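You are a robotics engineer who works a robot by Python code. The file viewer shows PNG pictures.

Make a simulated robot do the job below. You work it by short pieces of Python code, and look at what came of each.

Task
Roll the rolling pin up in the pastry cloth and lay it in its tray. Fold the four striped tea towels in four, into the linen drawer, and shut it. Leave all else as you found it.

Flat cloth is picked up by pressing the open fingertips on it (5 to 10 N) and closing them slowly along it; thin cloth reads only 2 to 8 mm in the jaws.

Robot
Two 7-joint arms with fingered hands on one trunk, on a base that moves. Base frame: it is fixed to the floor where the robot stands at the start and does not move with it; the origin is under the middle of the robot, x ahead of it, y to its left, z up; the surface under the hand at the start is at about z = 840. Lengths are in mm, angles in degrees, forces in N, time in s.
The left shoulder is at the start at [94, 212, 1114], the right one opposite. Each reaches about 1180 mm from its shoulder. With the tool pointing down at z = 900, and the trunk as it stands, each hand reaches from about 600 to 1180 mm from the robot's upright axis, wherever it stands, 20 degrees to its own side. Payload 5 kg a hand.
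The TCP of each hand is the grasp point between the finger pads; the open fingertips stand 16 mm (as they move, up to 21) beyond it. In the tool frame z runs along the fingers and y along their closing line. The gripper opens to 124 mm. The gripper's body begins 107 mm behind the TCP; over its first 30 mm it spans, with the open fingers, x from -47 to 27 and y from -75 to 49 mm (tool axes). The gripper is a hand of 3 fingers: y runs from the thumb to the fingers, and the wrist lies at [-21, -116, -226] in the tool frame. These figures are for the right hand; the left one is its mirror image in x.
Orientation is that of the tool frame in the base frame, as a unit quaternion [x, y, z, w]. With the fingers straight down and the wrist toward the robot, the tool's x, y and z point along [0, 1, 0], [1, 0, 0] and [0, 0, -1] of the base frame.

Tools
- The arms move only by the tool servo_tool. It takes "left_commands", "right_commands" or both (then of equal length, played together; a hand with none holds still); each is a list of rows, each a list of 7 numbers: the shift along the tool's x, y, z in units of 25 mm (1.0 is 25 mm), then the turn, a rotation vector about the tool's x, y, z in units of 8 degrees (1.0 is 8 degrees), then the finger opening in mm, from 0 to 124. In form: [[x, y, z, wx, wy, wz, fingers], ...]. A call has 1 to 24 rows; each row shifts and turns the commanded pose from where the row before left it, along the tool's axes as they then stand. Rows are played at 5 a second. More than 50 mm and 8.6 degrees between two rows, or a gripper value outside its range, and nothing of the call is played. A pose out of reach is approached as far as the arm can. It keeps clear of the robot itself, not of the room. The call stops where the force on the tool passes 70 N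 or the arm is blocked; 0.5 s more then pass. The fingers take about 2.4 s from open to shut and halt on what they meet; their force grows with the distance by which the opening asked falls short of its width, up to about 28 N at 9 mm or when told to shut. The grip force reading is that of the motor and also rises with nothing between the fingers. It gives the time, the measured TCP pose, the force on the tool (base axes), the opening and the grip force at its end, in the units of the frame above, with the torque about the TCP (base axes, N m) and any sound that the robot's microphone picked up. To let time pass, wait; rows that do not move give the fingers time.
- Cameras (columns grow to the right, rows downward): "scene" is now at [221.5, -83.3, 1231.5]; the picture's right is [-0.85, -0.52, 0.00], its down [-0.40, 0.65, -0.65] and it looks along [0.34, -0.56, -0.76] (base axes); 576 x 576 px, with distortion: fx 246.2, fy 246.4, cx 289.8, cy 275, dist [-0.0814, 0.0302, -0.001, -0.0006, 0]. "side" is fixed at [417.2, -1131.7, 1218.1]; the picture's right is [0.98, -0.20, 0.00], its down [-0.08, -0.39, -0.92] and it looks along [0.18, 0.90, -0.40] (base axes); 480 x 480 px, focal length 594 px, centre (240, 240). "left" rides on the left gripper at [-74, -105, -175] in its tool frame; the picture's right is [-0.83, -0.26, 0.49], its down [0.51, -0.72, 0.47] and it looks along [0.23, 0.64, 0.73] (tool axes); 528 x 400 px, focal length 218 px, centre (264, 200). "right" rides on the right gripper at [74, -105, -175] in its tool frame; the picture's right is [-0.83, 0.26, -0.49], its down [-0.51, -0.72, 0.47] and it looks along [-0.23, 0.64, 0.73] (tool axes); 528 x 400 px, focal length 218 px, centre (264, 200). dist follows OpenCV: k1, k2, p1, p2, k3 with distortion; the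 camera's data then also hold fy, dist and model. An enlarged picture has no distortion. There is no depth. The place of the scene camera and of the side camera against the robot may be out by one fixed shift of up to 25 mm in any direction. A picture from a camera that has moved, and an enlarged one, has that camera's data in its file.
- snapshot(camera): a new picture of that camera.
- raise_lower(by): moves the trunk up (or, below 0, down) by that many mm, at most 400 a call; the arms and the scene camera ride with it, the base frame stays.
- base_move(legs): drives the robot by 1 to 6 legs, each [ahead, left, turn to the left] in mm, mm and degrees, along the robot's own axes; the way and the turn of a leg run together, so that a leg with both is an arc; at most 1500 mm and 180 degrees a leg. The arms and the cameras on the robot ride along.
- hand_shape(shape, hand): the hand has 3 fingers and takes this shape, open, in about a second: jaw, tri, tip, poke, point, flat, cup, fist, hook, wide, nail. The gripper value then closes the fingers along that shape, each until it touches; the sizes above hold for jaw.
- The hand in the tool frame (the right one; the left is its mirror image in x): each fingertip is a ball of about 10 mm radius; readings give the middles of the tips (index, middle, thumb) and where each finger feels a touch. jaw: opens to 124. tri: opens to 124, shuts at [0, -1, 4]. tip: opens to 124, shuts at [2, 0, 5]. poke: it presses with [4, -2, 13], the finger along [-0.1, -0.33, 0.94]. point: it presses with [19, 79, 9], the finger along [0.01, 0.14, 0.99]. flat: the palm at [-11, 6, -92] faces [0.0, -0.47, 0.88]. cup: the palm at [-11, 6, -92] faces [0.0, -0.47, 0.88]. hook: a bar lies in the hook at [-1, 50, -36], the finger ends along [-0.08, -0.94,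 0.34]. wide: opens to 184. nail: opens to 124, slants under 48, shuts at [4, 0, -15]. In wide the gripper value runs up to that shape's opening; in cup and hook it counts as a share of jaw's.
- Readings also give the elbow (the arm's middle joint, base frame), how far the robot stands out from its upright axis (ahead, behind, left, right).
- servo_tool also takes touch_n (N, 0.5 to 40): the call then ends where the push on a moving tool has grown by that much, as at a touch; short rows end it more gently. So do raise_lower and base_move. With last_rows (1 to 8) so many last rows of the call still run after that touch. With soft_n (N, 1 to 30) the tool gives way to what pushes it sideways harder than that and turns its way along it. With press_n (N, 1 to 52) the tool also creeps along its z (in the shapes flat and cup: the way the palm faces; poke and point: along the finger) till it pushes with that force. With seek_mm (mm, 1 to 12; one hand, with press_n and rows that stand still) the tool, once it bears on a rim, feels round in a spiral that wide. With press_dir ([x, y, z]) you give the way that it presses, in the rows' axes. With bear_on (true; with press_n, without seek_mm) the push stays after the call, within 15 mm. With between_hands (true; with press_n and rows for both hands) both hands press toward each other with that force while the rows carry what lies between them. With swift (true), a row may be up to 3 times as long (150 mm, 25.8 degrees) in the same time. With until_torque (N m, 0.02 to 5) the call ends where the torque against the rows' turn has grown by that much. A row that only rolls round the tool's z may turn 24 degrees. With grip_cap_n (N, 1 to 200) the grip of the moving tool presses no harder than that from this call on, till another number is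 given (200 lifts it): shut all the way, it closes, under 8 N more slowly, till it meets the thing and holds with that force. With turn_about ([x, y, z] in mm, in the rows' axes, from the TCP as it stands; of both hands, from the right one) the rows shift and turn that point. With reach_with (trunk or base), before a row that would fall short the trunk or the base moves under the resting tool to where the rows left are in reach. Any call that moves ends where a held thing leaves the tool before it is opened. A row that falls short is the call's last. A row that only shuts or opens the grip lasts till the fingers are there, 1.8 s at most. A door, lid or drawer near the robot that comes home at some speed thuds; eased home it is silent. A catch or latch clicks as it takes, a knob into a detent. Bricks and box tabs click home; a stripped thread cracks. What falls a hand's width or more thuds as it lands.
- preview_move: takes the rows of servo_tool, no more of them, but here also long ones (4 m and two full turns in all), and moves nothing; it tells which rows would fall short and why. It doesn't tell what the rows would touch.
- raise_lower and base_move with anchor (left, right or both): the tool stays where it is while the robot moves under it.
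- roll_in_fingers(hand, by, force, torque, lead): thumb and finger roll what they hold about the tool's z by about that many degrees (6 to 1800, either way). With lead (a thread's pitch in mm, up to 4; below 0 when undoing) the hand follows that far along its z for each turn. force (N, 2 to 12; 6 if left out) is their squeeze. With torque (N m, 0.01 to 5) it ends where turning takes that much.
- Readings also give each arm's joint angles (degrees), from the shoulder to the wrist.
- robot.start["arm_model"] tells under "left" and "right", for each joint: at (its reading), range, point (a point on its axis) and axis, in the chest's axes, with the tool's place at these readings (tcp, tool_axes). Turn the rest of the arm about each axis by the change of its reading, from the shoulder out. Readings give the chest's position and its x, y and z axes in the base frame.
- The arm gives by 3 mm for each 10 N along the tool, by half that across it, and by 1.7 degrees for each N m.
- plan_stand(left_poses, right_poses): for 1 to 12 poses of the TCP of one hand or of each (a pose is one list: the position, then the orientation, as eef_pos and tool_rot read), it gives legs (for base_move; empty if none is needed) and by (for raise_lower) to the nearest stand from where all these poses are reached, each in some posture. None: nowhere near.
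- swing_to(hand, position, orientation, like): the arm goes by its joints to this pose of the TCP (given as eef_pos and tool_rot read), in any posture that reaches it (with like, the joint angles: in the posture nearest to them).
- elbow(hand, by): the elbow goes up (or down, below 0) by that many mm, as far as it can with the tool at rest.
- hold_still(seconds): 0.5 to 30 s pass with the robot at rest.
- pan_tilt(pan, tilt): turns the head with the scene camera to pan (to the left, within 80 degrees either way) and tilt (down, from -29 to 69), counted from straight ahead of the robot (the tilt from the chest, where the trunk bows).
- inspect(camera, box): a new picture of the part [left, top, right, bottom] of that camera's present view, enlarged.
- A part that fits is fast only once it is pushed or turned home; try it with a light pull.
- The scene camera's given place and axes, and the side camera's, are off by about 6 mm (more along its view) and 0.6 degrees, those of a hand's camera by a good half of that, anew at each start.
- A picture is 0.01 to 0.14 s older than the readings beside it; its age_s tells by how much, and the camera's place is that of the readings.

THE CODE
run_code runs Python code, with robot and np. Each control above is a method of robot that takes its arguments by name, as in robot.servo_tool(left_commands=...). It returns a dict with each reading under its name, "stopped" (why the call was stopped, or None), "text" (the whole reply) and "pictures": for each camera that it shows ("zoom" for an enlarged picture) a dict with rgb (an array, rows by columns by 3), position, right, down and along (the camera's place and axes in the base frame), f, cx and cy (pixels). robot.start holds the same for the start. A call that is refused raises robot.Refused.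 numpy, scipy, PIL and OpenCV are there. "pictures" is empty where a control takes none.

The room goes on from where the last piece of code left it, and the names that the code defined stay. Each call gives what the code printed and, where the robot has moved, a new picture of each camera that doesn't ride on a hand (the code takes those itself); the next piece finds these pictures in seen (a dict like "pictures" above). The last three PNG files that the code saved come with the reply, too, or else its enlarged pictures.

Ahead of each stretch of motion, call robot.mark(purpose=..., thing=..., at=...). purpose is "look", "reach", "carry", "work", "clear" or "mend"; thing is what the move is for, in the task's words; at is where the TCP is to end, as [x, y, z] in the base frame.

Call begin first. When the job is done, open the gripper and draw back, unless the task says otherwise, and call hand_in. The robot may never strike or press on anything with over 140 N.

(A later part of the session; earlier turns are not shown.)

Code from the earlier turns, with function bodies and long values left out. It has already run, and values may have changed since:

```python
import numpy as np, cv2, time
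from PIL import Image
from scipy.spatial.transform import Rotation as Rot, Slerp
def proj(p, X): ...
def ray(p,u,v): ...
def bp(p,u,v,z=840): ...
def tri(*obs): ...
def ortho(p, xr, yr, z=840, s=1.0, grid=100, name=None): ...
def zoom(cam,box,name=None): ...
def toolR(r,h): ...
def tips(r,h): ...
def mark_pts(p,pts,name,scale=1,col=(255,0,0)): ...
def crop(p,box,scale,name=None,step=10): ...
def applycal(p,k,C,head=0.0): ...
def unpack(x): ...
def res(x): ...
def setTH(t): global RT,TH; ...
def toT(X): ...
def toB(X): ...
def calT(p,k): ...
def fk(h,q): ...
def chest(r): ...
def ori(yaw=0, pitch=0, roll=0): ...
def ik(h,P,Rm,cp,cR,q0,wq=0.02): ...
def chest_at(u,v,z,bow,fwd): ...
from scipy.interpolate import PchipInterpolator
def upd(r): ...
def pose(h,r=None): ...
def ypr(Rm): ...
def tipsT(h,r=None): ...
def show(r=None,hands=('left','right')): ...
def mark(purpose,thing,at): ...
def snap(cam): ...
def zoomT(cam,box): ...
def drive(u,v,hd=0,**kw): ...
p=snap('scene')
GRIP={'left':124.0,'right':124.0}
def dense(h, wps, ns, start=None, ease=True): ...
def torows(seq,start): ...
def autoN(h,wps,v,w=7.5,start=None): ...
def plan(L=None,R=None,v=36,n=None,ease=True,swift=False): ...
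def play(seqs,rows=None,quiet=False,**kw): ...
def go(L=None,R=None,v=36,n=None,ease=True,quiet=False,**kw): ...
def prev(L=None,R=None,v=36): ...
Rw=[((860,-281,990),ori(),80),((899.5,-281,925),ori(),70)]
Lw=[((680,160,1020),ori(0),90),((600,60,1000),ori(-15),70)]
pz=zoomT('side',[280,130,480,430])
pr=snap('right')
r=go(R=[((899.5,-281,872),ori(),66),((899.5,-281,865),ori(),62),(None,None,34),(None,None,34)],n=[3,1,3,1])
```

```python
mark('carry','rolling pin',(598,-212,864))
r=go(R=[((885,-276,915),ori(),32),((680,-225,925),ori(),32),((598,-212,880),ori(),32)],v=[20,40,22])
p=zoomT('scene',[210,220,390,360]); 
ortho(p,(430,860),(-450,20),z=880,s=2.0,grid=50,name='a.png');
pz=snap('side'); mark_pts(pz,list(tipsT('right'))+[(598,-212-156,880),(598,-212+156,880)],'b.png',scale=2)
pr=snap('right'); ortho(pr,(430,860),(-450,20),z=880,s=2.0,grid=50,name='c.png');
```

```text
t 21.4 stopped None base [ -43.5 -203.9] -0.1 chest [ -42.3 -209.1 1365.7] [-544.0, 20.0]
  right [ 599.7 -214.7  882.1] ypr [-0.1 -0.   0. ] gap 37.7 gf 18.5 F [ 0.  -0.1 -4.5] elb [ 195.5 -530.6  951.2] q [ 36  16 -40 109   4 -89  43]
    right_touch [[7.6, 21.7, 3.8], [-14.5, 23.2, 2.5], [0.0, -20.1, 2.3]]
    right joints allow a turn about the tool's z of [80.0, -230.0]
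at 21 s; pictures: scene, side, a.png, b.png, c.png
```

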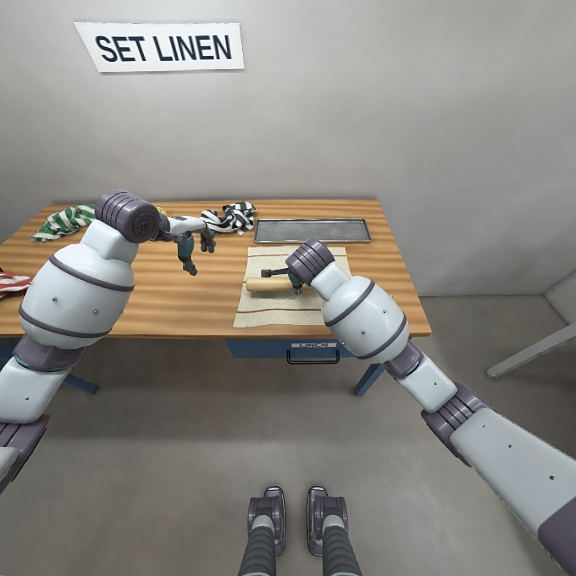

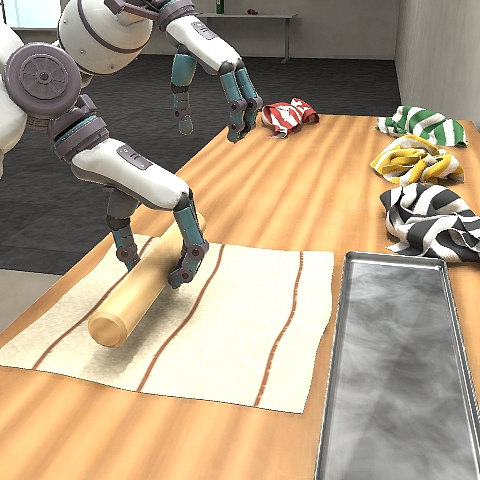

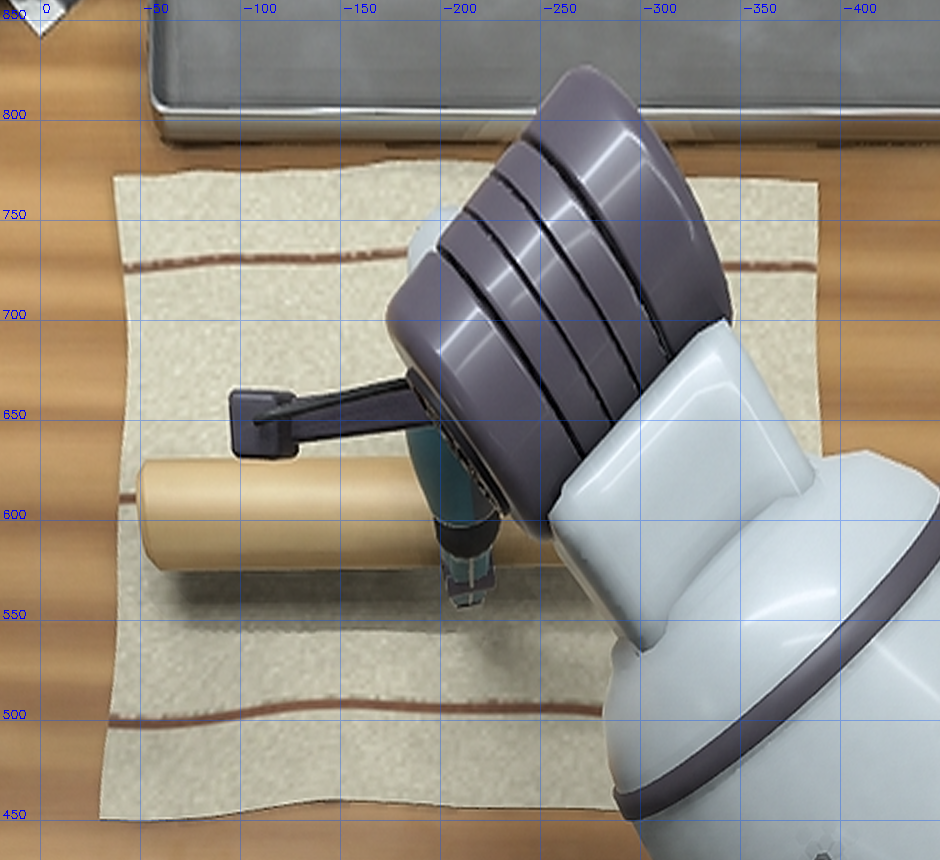

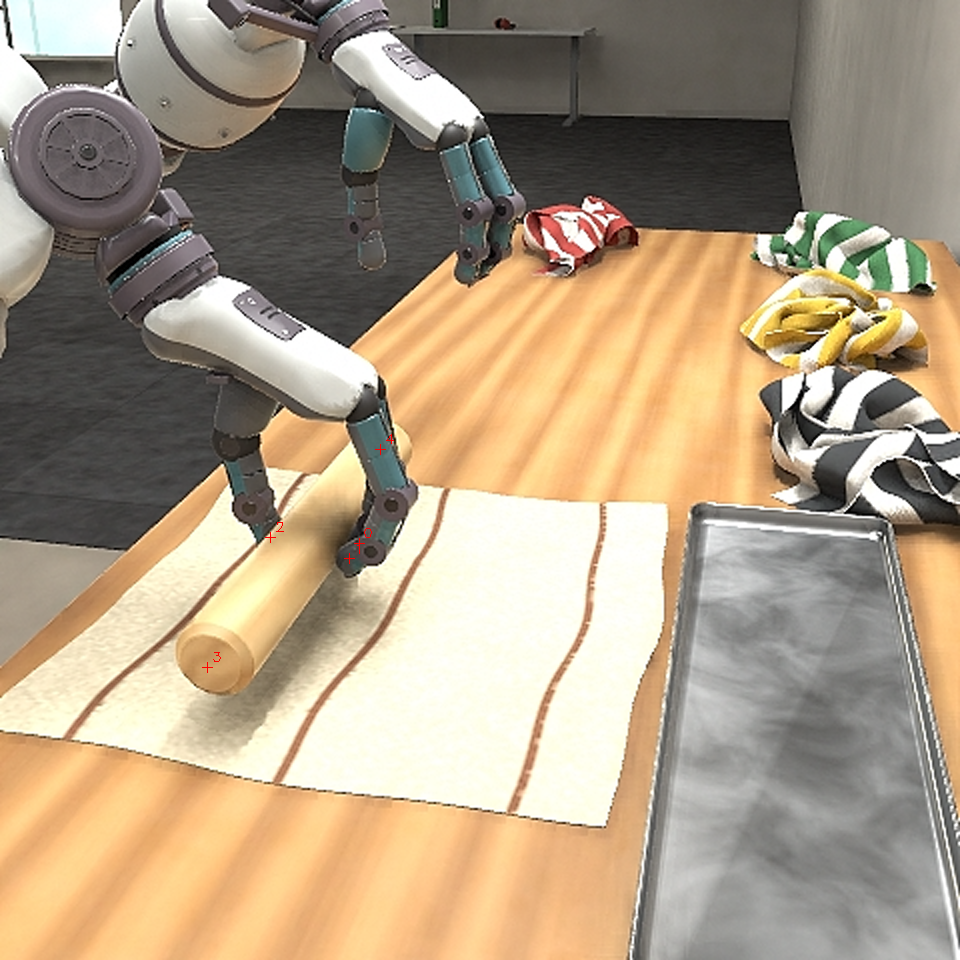

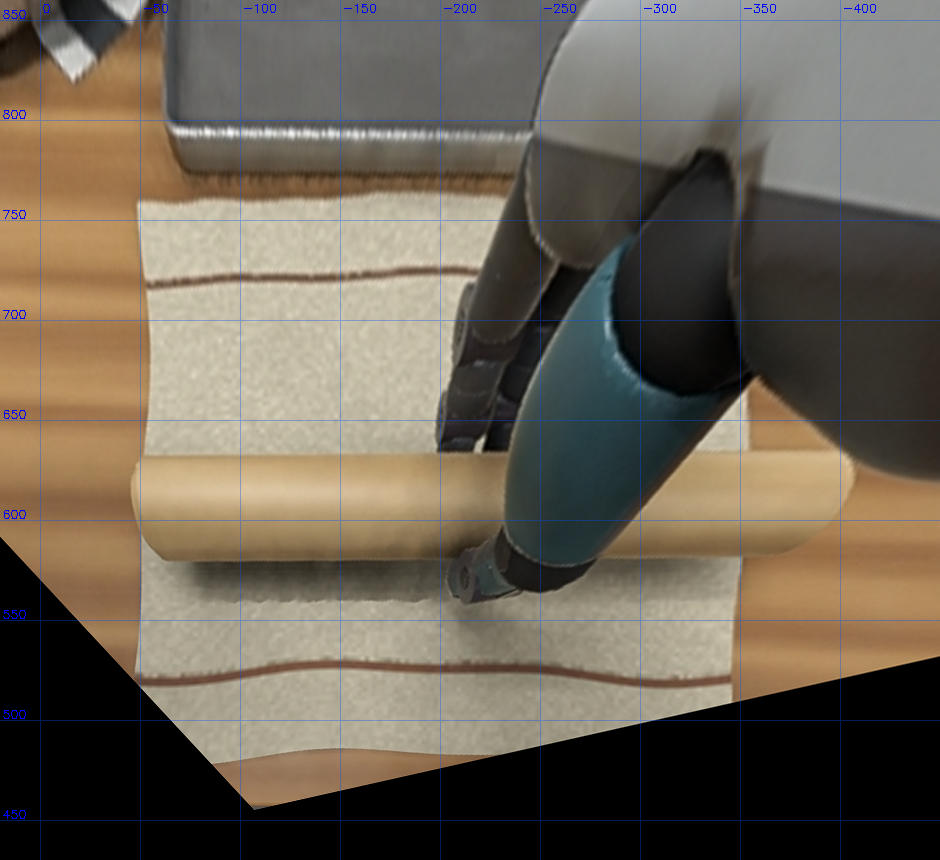

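```python
mark('carry','rolling pin',(615,-212,863))
r=go(R=[((613,-212,870),ori(),32),((615,-212,862),ori(),32)],n=[2,2],touch_n=3.0)
```

```text
t 22.9 stopped None base [ -43.5 -203.9] -0.1 chest [ -42.  -209.1 1365.6] [-544.0, 20.0]
  right [ 614.9 -210.7  860. ] ypr [ 0.1 -0.1  0.1] gap 37.7 gf 18.5 F [ 0.1  0.1 -2.9] elb [ 196.6 -528.1  945.4] q [ 36  16 -40 105   4 -86  43]
    right_touch [[8.1, 22.6, 3.8], [-14.2, 23.4, 2.3], [-0.1, -19.7, 1.5]]
    right joints allow a turn about the tool's z of [90.0, -230.0]
at 23 s; pictures: scene, side
```

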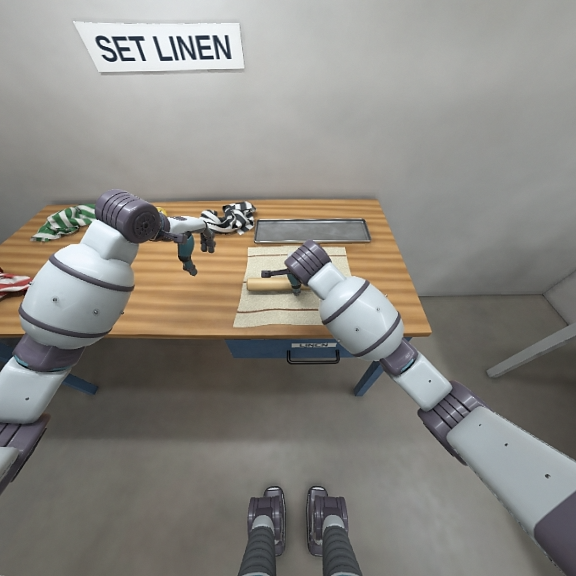

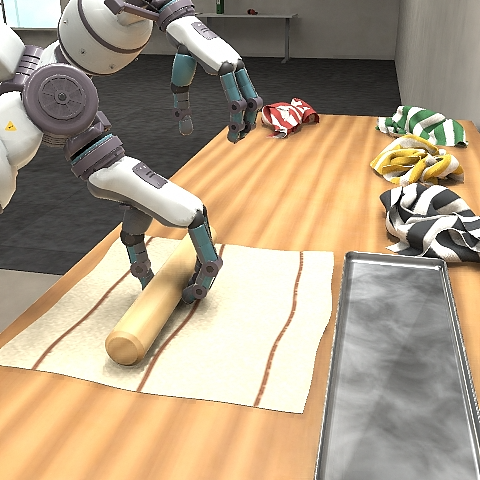

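```python
mark('clear','rolling pin',(615,-212,920))
pl,Rl=pose('left')
r=go(R=[((616,-211,860),ori(),50),((616,-211,861),ori(),64)],n=[2,2],quiet=True)
mark('reach','pastry cloth',(508,-345,872))
Rw=[((616,-211,915),ori(),64),((545,-310,925),ori(),44),((508,-345,872),ori(),36)]
Lw=[((575,25,985),ori(-10),60),((520,-55,925),ori(-2),44),((508,-72,872),ori(),36)]
r=go(Lw,Rw,v=[24,38,22])
pl=snap('left'); pr=snap('right')
mark_pts(pl,list(tipsT('left'))+[np.r_[t[:2],841] for t in tipsT('left')],'a.png',scale=2)
mark_pts(pr,list(tipsT('right'))+[np.r_[t[:2],841] for t in tipsT('right')],'b.png',scale=2)
pz=zoomT('side',[0,160,280,440]); mark_pts(pz,[np.r_[t[:2],841] for t in np.vstack([tipsT('left'),tipsT('right')])],'c.png',scale=2)
print(tipsT('left'),tipsT('right'))
```

```text
t 27.5 stopped None base [ -43.5 -203.9] -0.1 chest [ -42.5 -209.2 1365.8] [-544.0, 20.0]
  left [510.3 -70.5 873.9] ypr [-0.4  0.1  0.2] gap 36.7 gf 0.0 F [ 0.2  0.3 -0.7] elb [ 74.3 216.2 942.4] q [ 20  29 -28 124   8 -86  38]
  right [ 509.3 -346.4  872.9] ypr [ 0.1  0.  -0.4] gap 33.3 gf 0.1 F [-0.5  0.6 -0.9] elb [  88.3 -653.   957.8] q [ 22  32 -32 124   9 -86  42]
    left joints allow a turn about the tool's z of [250.0, -90.0]
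    right joints allow a turn about the tool's z of [90.0, -250.0]
[[535.8 -79.1 869.2]
 [539.1 -54.7 869. ]
 [482.4 -70.1 869.9]] [[ 535.9 -338.6  867.9]
 [ 536.4 -361.4  867.8]
 [ 482.7 -346.6  868.5]]
at 27 s; pictures: scene, side, a.png, b.png, c.png
```

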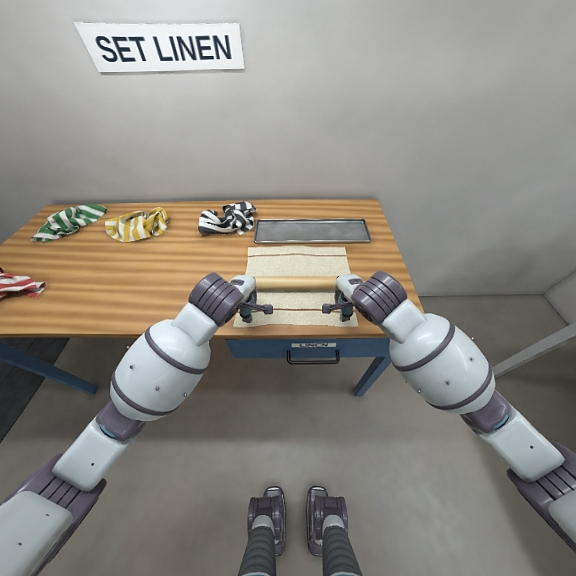

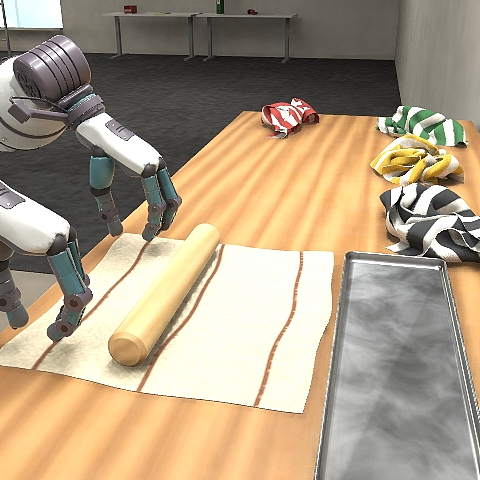

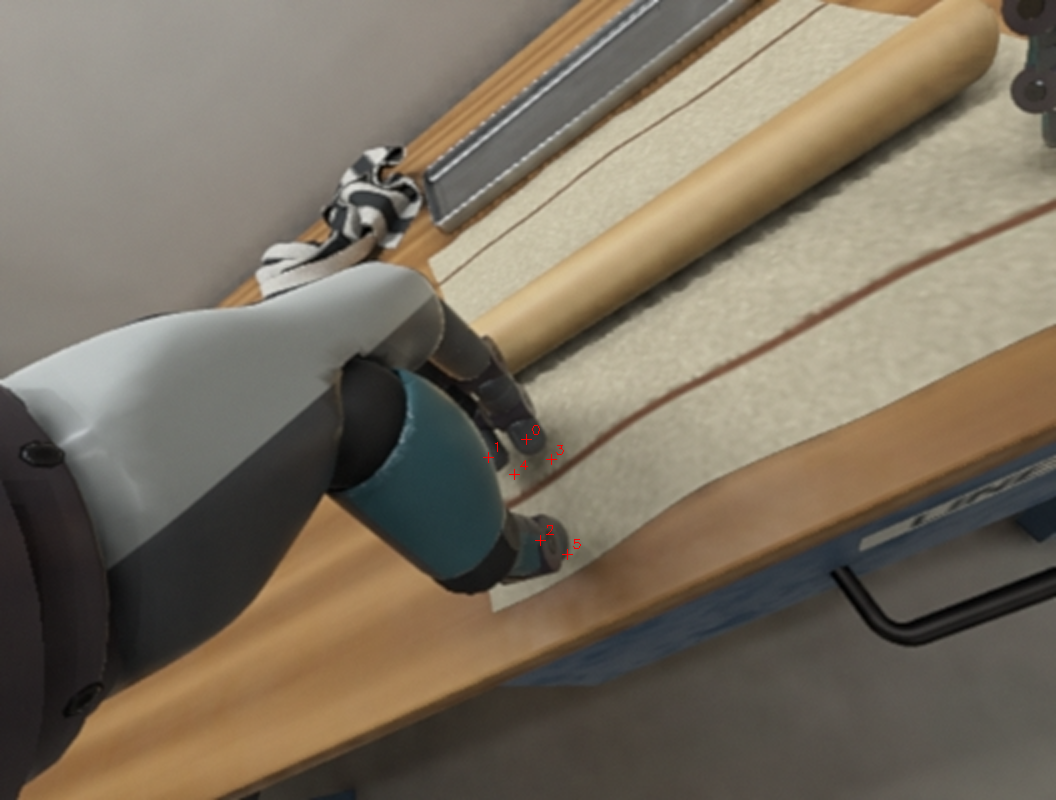

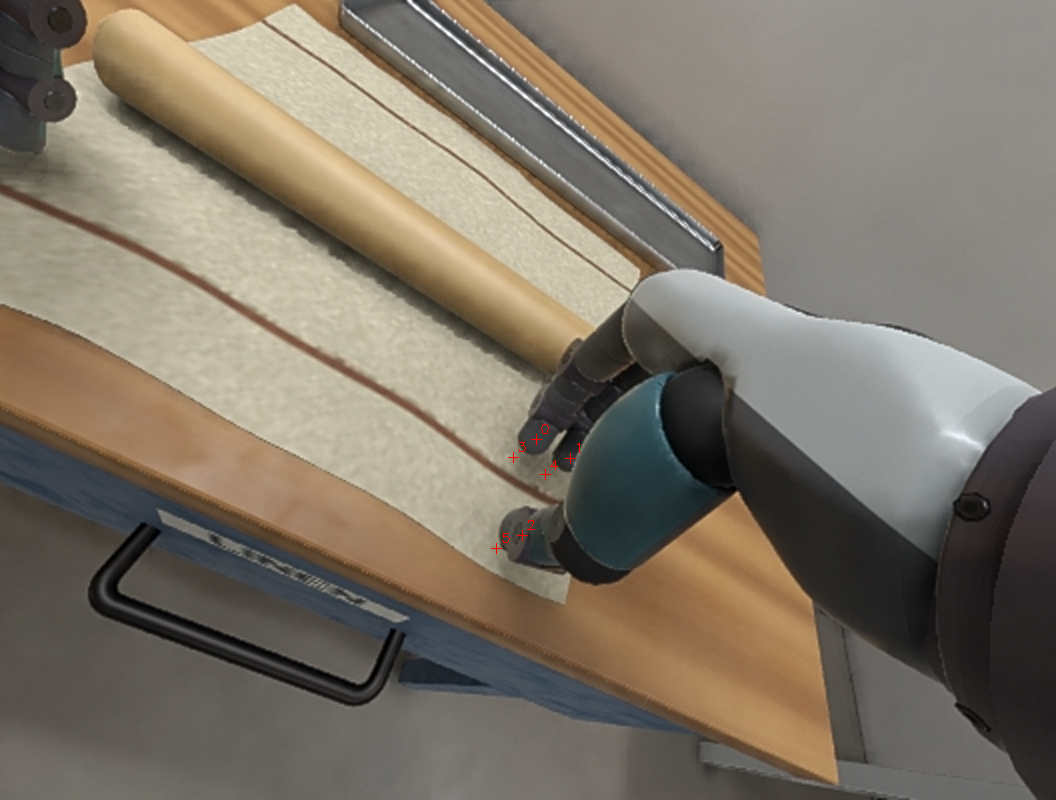

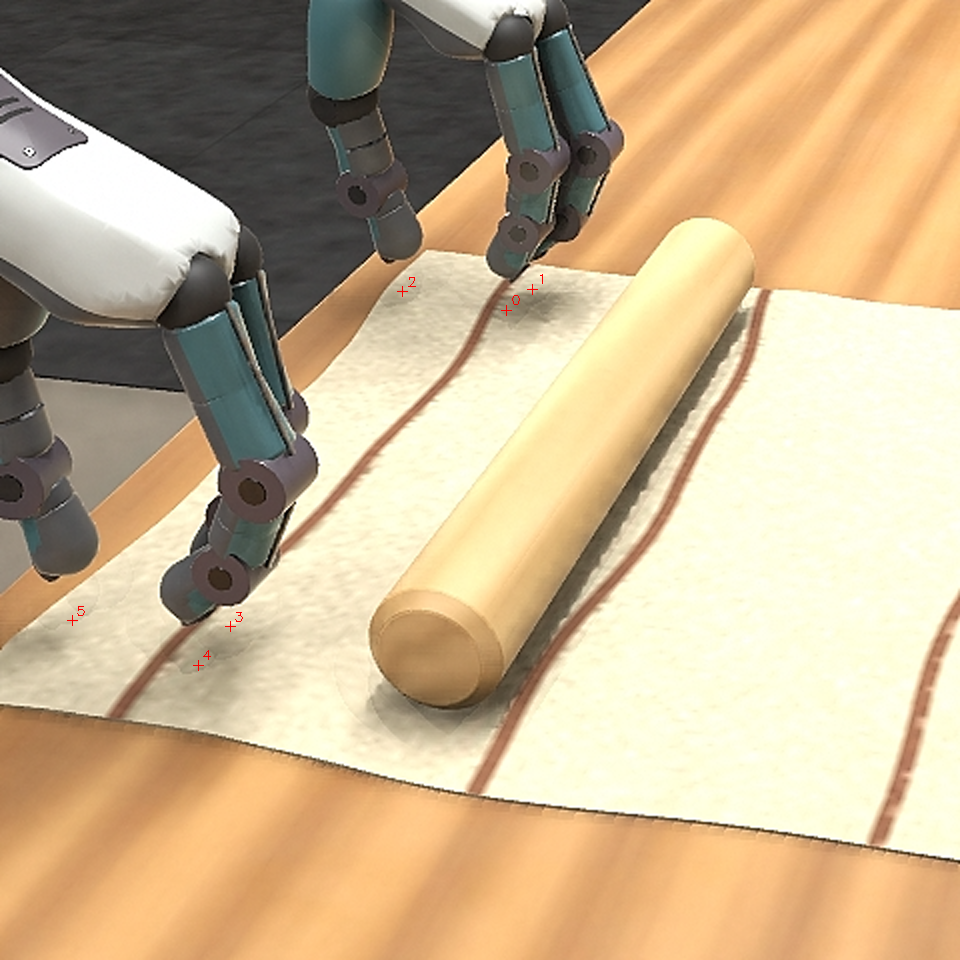

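```python
mark('reach','pastry cloth',(508,-345,856))
r=go([((508,-71,857),ori(),36)],[((508,-346,857),ori(),36)],n=[3])
r=go([(None,None,36)],[(None,None,36)],n=[3],press_n=7)
```

```text
t 28.7 stopped None base [ -43.5 -203.9] -0.1 chest [ -42.6 -209.1 1365.7] [-544.0, 20.0]
  left [506.2 -70.7 856.8] ypr [0.  0.2 0.1] gap 36.8 gf 0.0 F [0.8 0.  3.1] elb [ 66.8 220.5 939.3] q [ 19  29 -29 123   7 -84  39]
  right [ 506.3 -343.8  857.9] ypr [-0.1 -0.1  0.1] gap 33.7 gf 0.0 F [ 0.3  0.6 -0.2] elb [  81.7 -652.5  955.5] q [ 21  31 -32 123   9 -84  42]
    left joints allow a turn about the tool's z of [250.0, -90.0]
    right joints allow a turn about the tool's z of [90.0, -250.0]
t 29.8 stopped None base [ -43.5 -203.9] -0.1 chest [ -42.1 -208.7 1365.9] [-544.0, 20.0]
  left [506.3 -70.8 856.7] ypr [0.1 0.2 0. ] gap 37.2 gf 0.0 F [ 1.  -0.5  7.5] elb [ 65.8 214.5 941.7] q [ 19  29 -29 123   7 -84  39]
  right [ 506.  -345.   856.5] ypr [ 0.  -0.3  0.2] gap 36.2 gf 0.1 F [-0.2 -0.4  8.1] elb [  80.4 -656.   955.9] q [ 21  31 -32 123   9 -84  42]
    left_mean force [0.45, -0.99, 6.66]
    right_mean force [0.24, -0.36, 6.9]
    right_touch [None, None, [5.6, -32.9, 15.5]]
    left joints allow a turn about the tool's z of [250.0, -90.0]
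    right joints allow a turn about the tool's z of [90.0, -250.0]
at 30 s; pictures: scene, side
```

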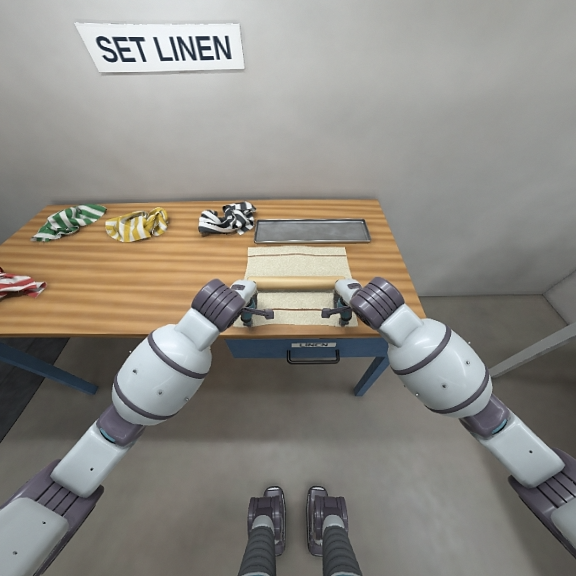

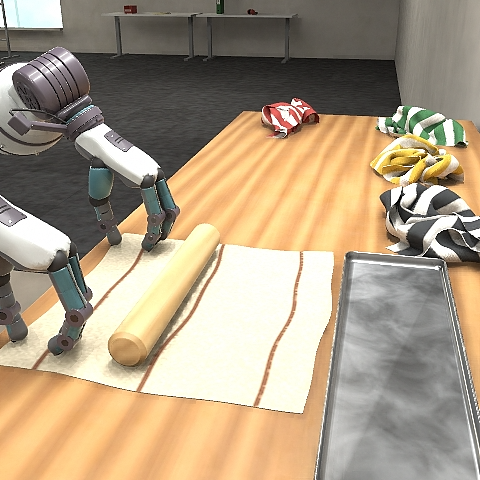

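```python
mark('work','pastry cloth',(522,-345,856))
rows=[[0,16/25/7,0,0,0,0,g] for g in np.linspace(36,0,8)[1:]]+[[0,0,0,0,0,0,0]]*2
r=upd(robot.servo_tool(left_commands=rows,right_commands=rows,press_n=7)); GRIP['left']=GRIP['right']=0; show()
pz=zoomT('side',[0,160,280,440]); mark_pts(pz,[],'c.png',scale=2)
pl=snap('left'); pr=snap('right')
Image.fromarray(np.hstack([crop(pl,(180,130,380,330),3),crop(pr,(150,130,350,330),3)])).save('a.png')
```

```text
t 32.1 stopped None base [ -43.5 -204. ] -0.1 chest [ -44.9 -210.  1365.5] [-544.0, 20.0]
  left [522.3 -71.1 855.8] ypr [ 0.1  0.2 -0.1] gap 4.9 gf 27.5 F [-1.1  0.9  8.5] elb [ 75.9 215.2 937.2] q [ 21  28 -29 121   8 -83  38]
  right [ 522.2 -344.6  854.8] ypr [0.  0.2 0. ] gap 6.7 gf 27.7 F [-0.7 -0.3  8.7] elb [  91.1 -648.6  951.8] q [ 23  31 -32 121   9 -82  41]
    left_mean force [-1.45, 0.65, 10.02]
    right_mean force [-1.61, 1.11, 9.49]
    left joints allow a turn about the tool's z of [240.0, -90.0]
    right joints allow a turn about the tool's z of [90.0, -240.0]
at 33 s; pictures: scene, side, c.png, a.png
```

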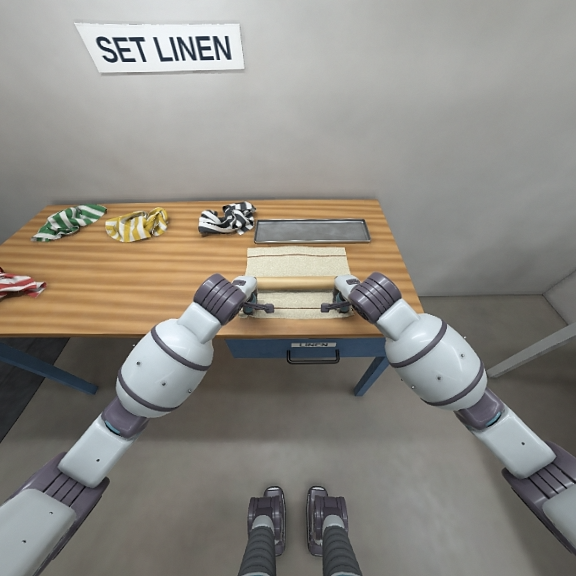

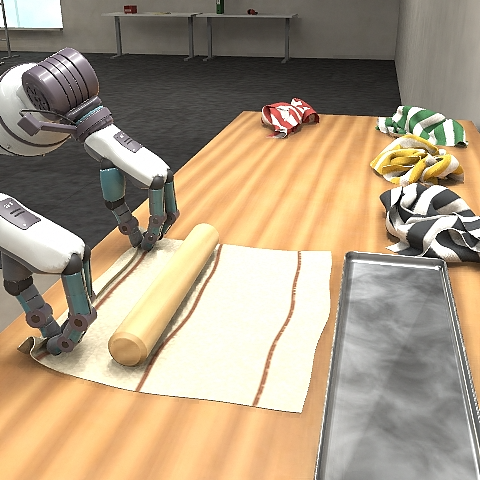

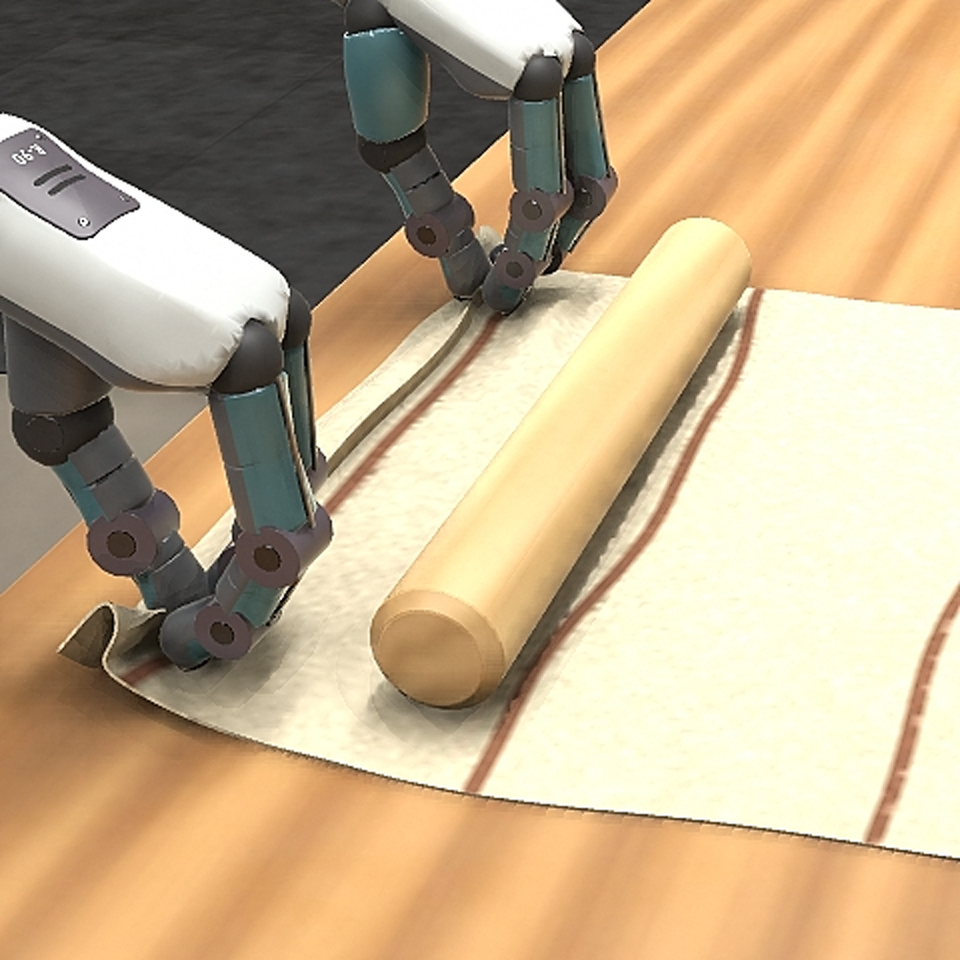

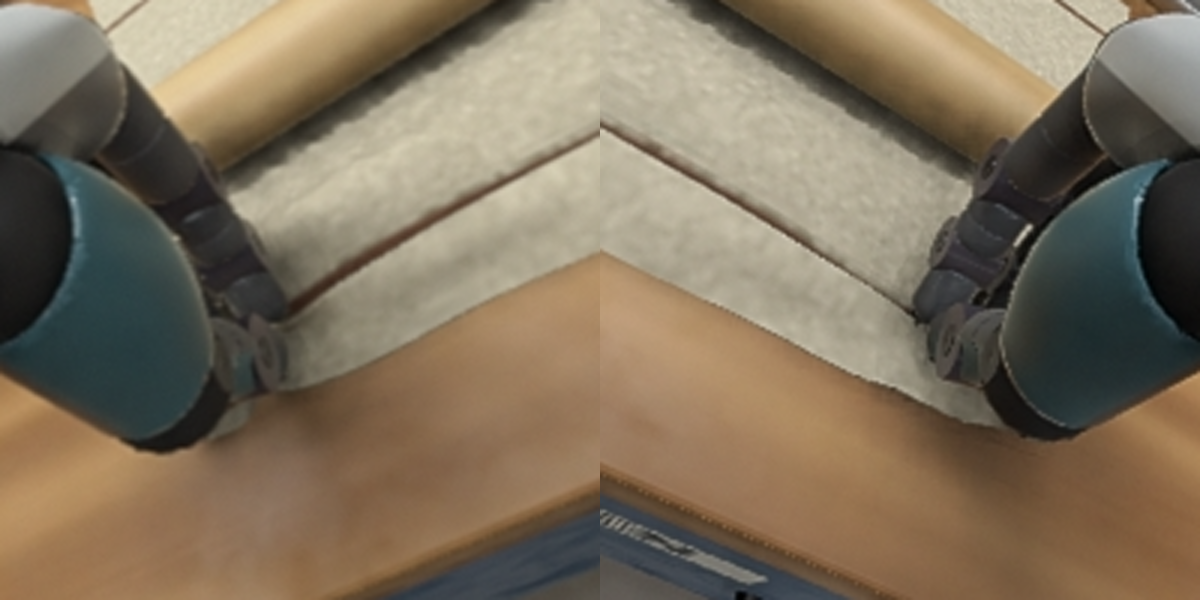

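```python
mark('work','pastry cloth',(650,-345,903))
path=[(534,888,0),(560,918,-6),(598,930,-13),(630,920,-20),(650,903,-25)]
r=go([((u,-71,z),ori(0,p_),0) for u,z,p_ in path],[((u,-345,z),ori(0,p_),0) for u,z,p_ in path],v=16)
pz=zoomT('side',[0,160,280,440]); mark_pts(pz,[],'c.png',scale=2)
pl=snap('left'); pr=snap('right')
Image.fromarray(np.hstack([crop(pl,(180,60,528,400),2),crop(pr,(0,60,348,400),2)])).save('a.png')
```

```text
t 36.3 stopped None base [ -43.4 -204. ] -0.1 chest [ -41.2 -208.9 1364.8] [-544.0, 20.0]
  left [650.3 -71.  899.1] ypr [  0.1 -25.5   0.4] gap 0.0 gf 28.1 F [ 0.1  0.7 -0.1] elb [ 267.8  136.2 1003.9] q [  47   18  -28   91   26 -104   27]
  right [ 653.  -344.   899.5] ypr [ -0.  -25.6  -0. ] gap 3.4 gf 28.1 F [0.3 0.8 0. ] elb [ 274.9 -564.6 1011.6] q [  48   20  -30   90   29 -102   29]
    left joints allow a turn about the tool's z of [130.0, -30.0]
    right joints allow a turn about the tool's z of [140.0, -130.0]
at 37 s; pictures: scene, side, c.png, a.png
```

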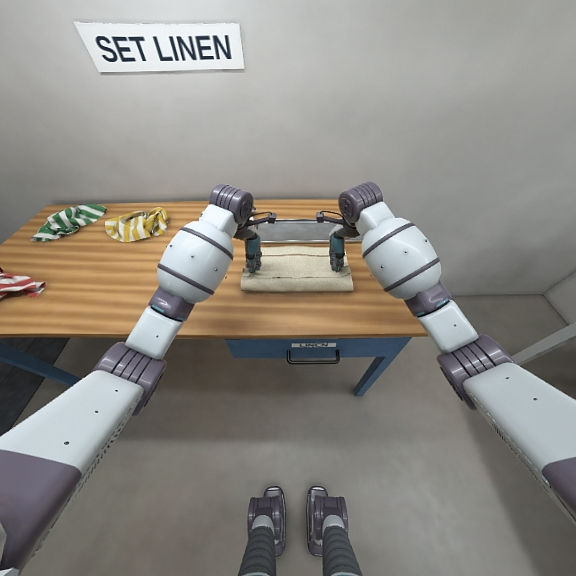

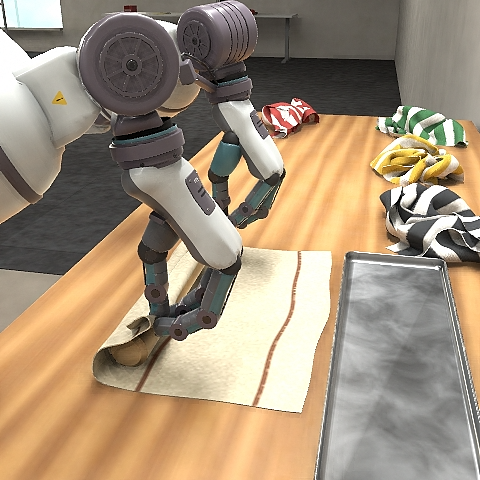

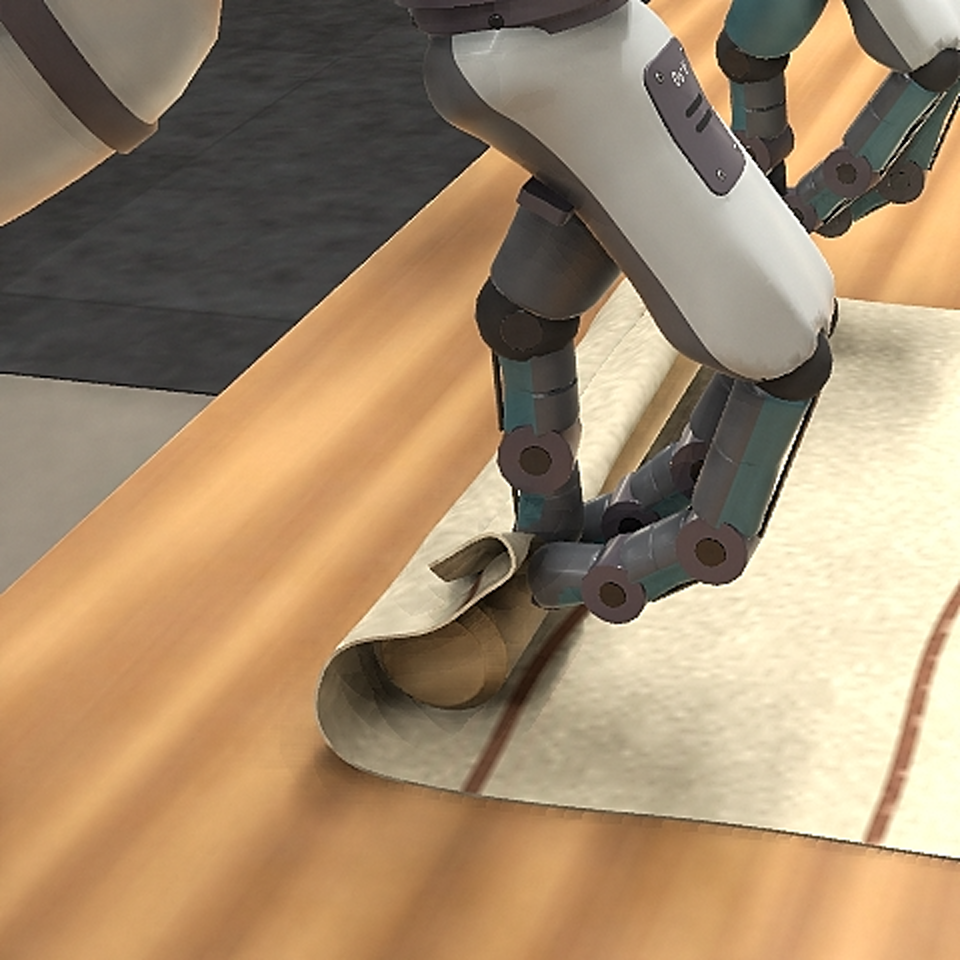

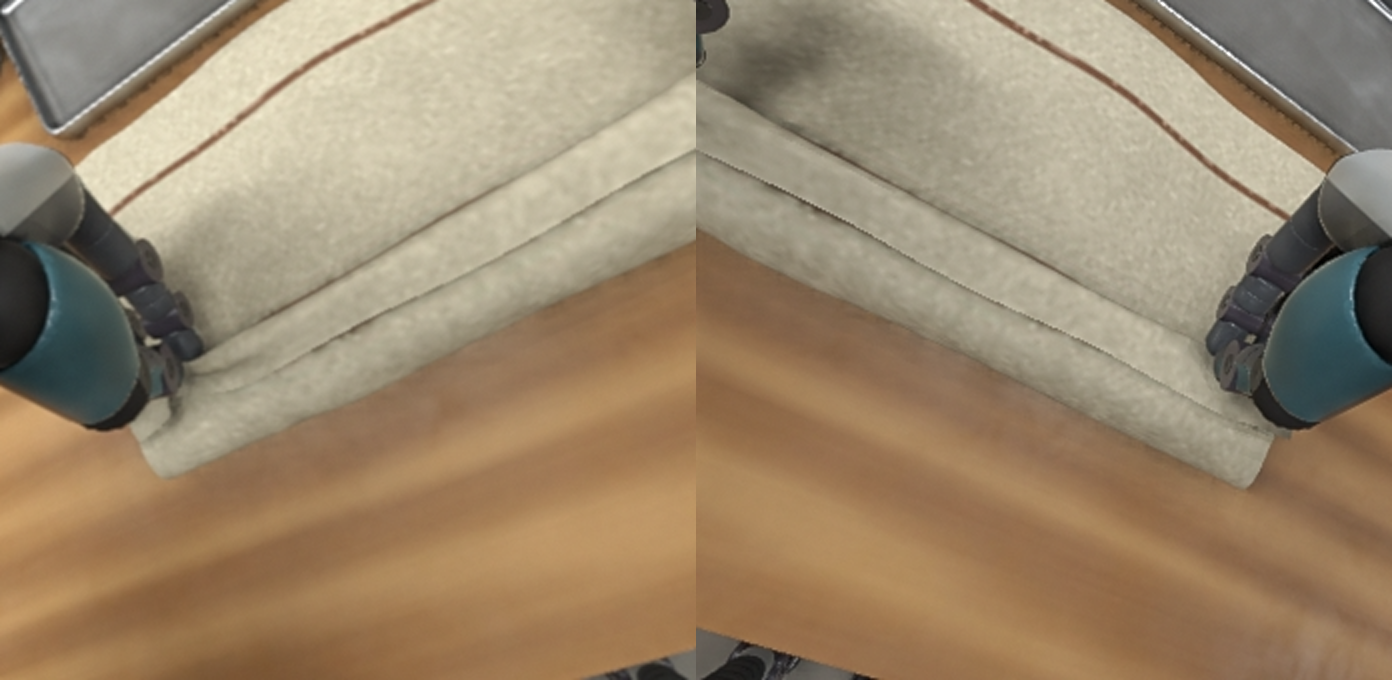

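```python
mark('work','pastry cloth',(662,-345,897))
r=go([((661,-71,897),ori(0,-25),0),((668,-71,897),ori(0,-25),16),((673,-71,903),ori(0,-25),30)],[((661,-345,897),ori(0,-25),0),((668,-345,897),ori(0,-25),16),((673,-345,903),ori(0,-25),30)],n=[2,2,2],quiet=True)
mark('clear','pastry cloth',(670,-345,965))
r=go([((672,-71,965),ori(0,-25),50)],[((672,-345,965),ori(0,-25),50)],v=16)
pz=zoomT('side',[0,160,280,440]); mark_pts(pz,[],'c.png',scale=2)
pl=snap('left'); pr=snap('right')
Image.fromarray(np.hstack([crop(pl,(180,60,528,400),2),crop(pr,(0,60,348,400),2)])).save('a.png')
```

```text
t 40.4 stopped None base [ -43.5 -203.9] -0.1 chest [ -41.3 -208.1 1365.7] [-544.0, 20.0]
  left [670.2 -70.8 964.8] ypr [  0.  -24.7  -0.3] gap 46.8 gf 0.1 F [0.6 0.1 0.5] elb [ 299.9  128.4 1031.9] q [  52   17  -26   91   28 -108   27]
  right [ 674.1 -344.6  963.7] ypr [ -0.1 -24.6   0.1] gap 45.8 gf 0.0 F [ 0.4  0.7 -0.2] elb [ 308.2 -561.5 1036. ] q [  53   19  -30   90   31 -107   29]
    left joints allow a turn about the tool's z of [130.0, -130.0]
    right joints allow a turn about the tool's z of [130.0, -130.0]
at 40 s; pictures: scene, side, c.png, a.png
```

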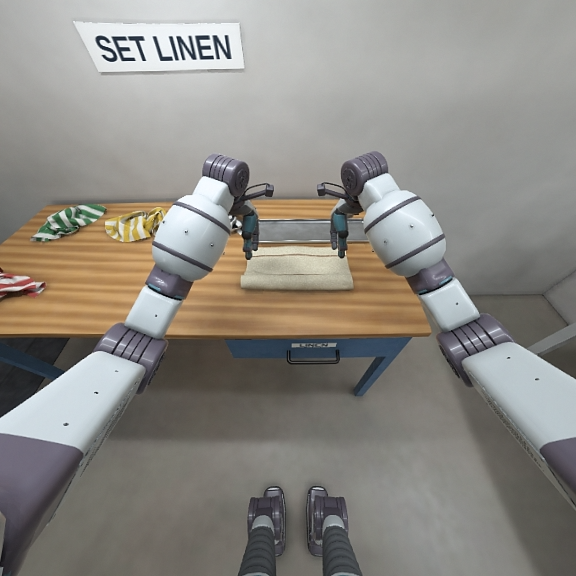

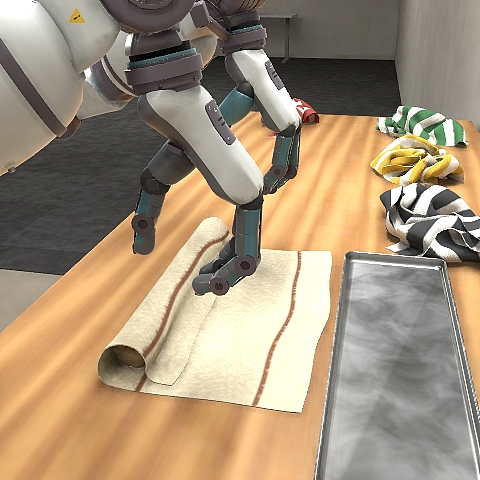

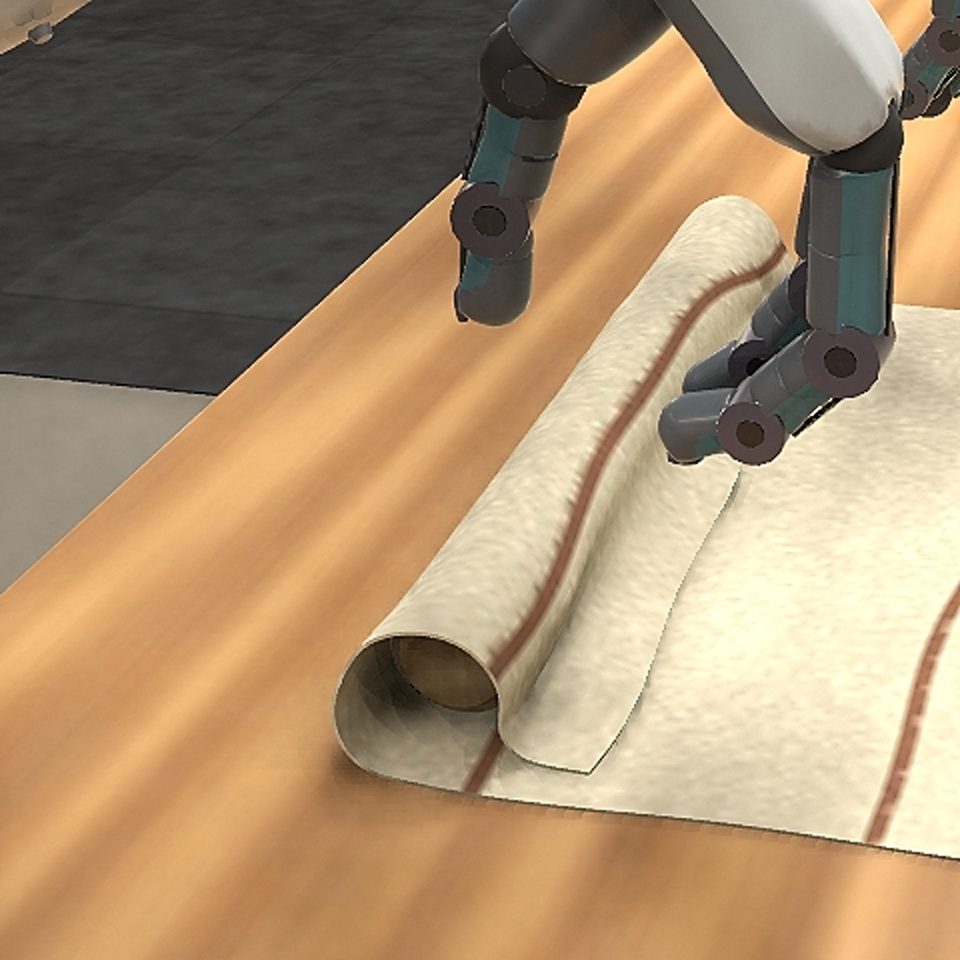

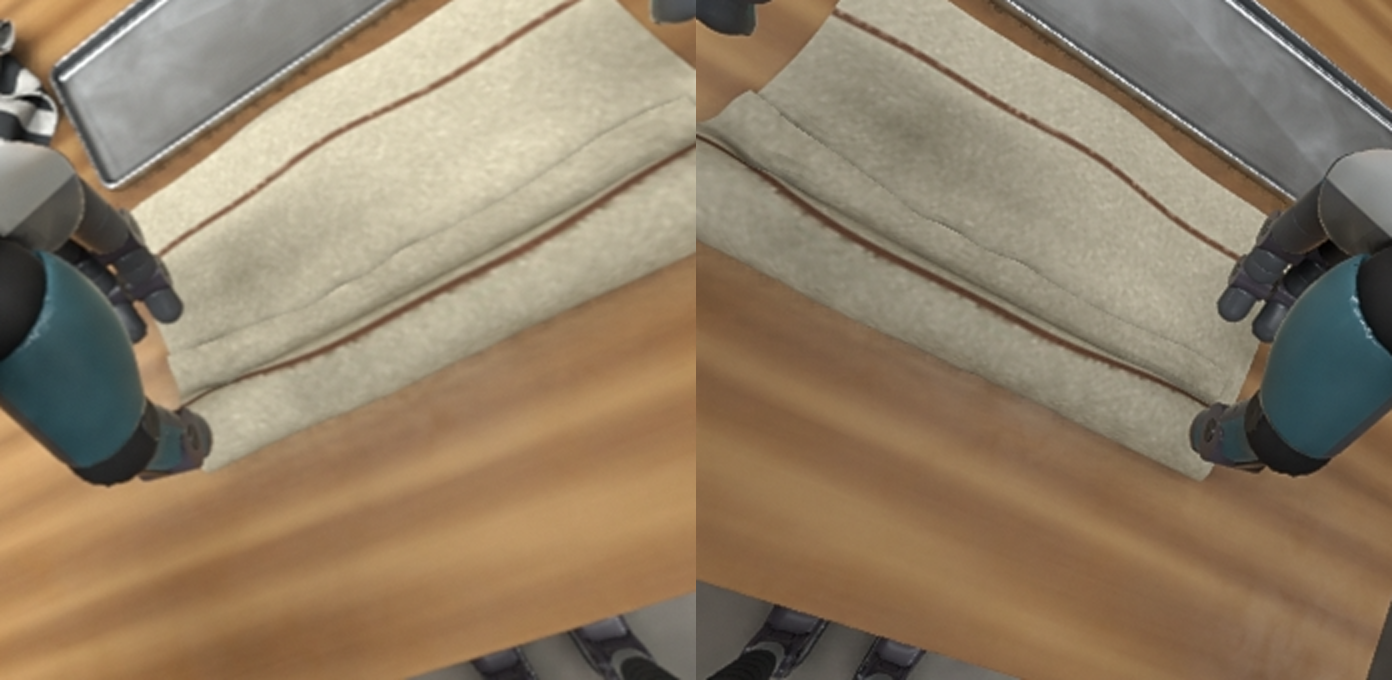

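```python
mark('reach','rolling pin in the pastry cloth',(525,-322,895))
Lw=[((570,-95,950),ori(0,8),80),((525,-104,900),ori(0,28),100)]
Rw=[((570,-330,950),ori(0,8),80),((525,-322,900),ori(0,28),100)]
prev(Lw+[((525,-104,806),ori(0,28),100),((800,-104,806),ori(0,28),100)],Rw+[((525,-322,806),ori(0,28),100),((800,-322,806),ori(0,28),100)])
r=go(Lw,Rw,v=30,quiet=True)
r=upd(robot.hand_shape(shape='flat',hand='right'))
r=upd(robot.hand_shape(shape='flat',hand='left')); show()
print(r['right_fingertips'],r['left_fingertips']); print(tipsT('right'))
pz=zoomT('side',[0,60,360,420]); mark_pts(pz,list(tipsT('right')),'c.png',scale=2)
pr=snap('right'); mark_pts(pr,list(tipsT('right')),'a.png',scale=2)
```

```text
every row is in reach
t 44.9 stopped None base [ -43.5 -203.9] -0.1 chest [ -41.5 -208.1 1365.6] [-544.0, 20.0]
  left [ 523.9 -102.3  899.1] ypr [-0.4 27.9  0. ] gap 119.0 gf 0.0 F [ 0.6 -0.3  0.1] elb [  7.7 218.8 933. ] q [ 12  29 -34 128 -22 -63  50]
  right [ 522.  -323.2  901.5] ypr [ 0.2 27.7  0.1] gap 119.2 gf 0.1 F [-0.5  0.4  0.2] elb [  17.6 -657.9  945.9] q [ 13  32 -35 128 -21 -64  53]
[[16.2, 117.1, -29.3], [-14.7, 131.6, -23.7], [50.8, 69.4, -58.6]] [[-16.1, 115.9, -27.0], [14.8, 125.1, -17.4], [-59.2, 63.8, -55.0]]
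[[ 612.  -306.8  981.9]
 [ 627.6 -337.6  983.6]
 [ 556.  -272.4  985.7]]
at 45 s; pictures: scene, side, c.png, a.png
```

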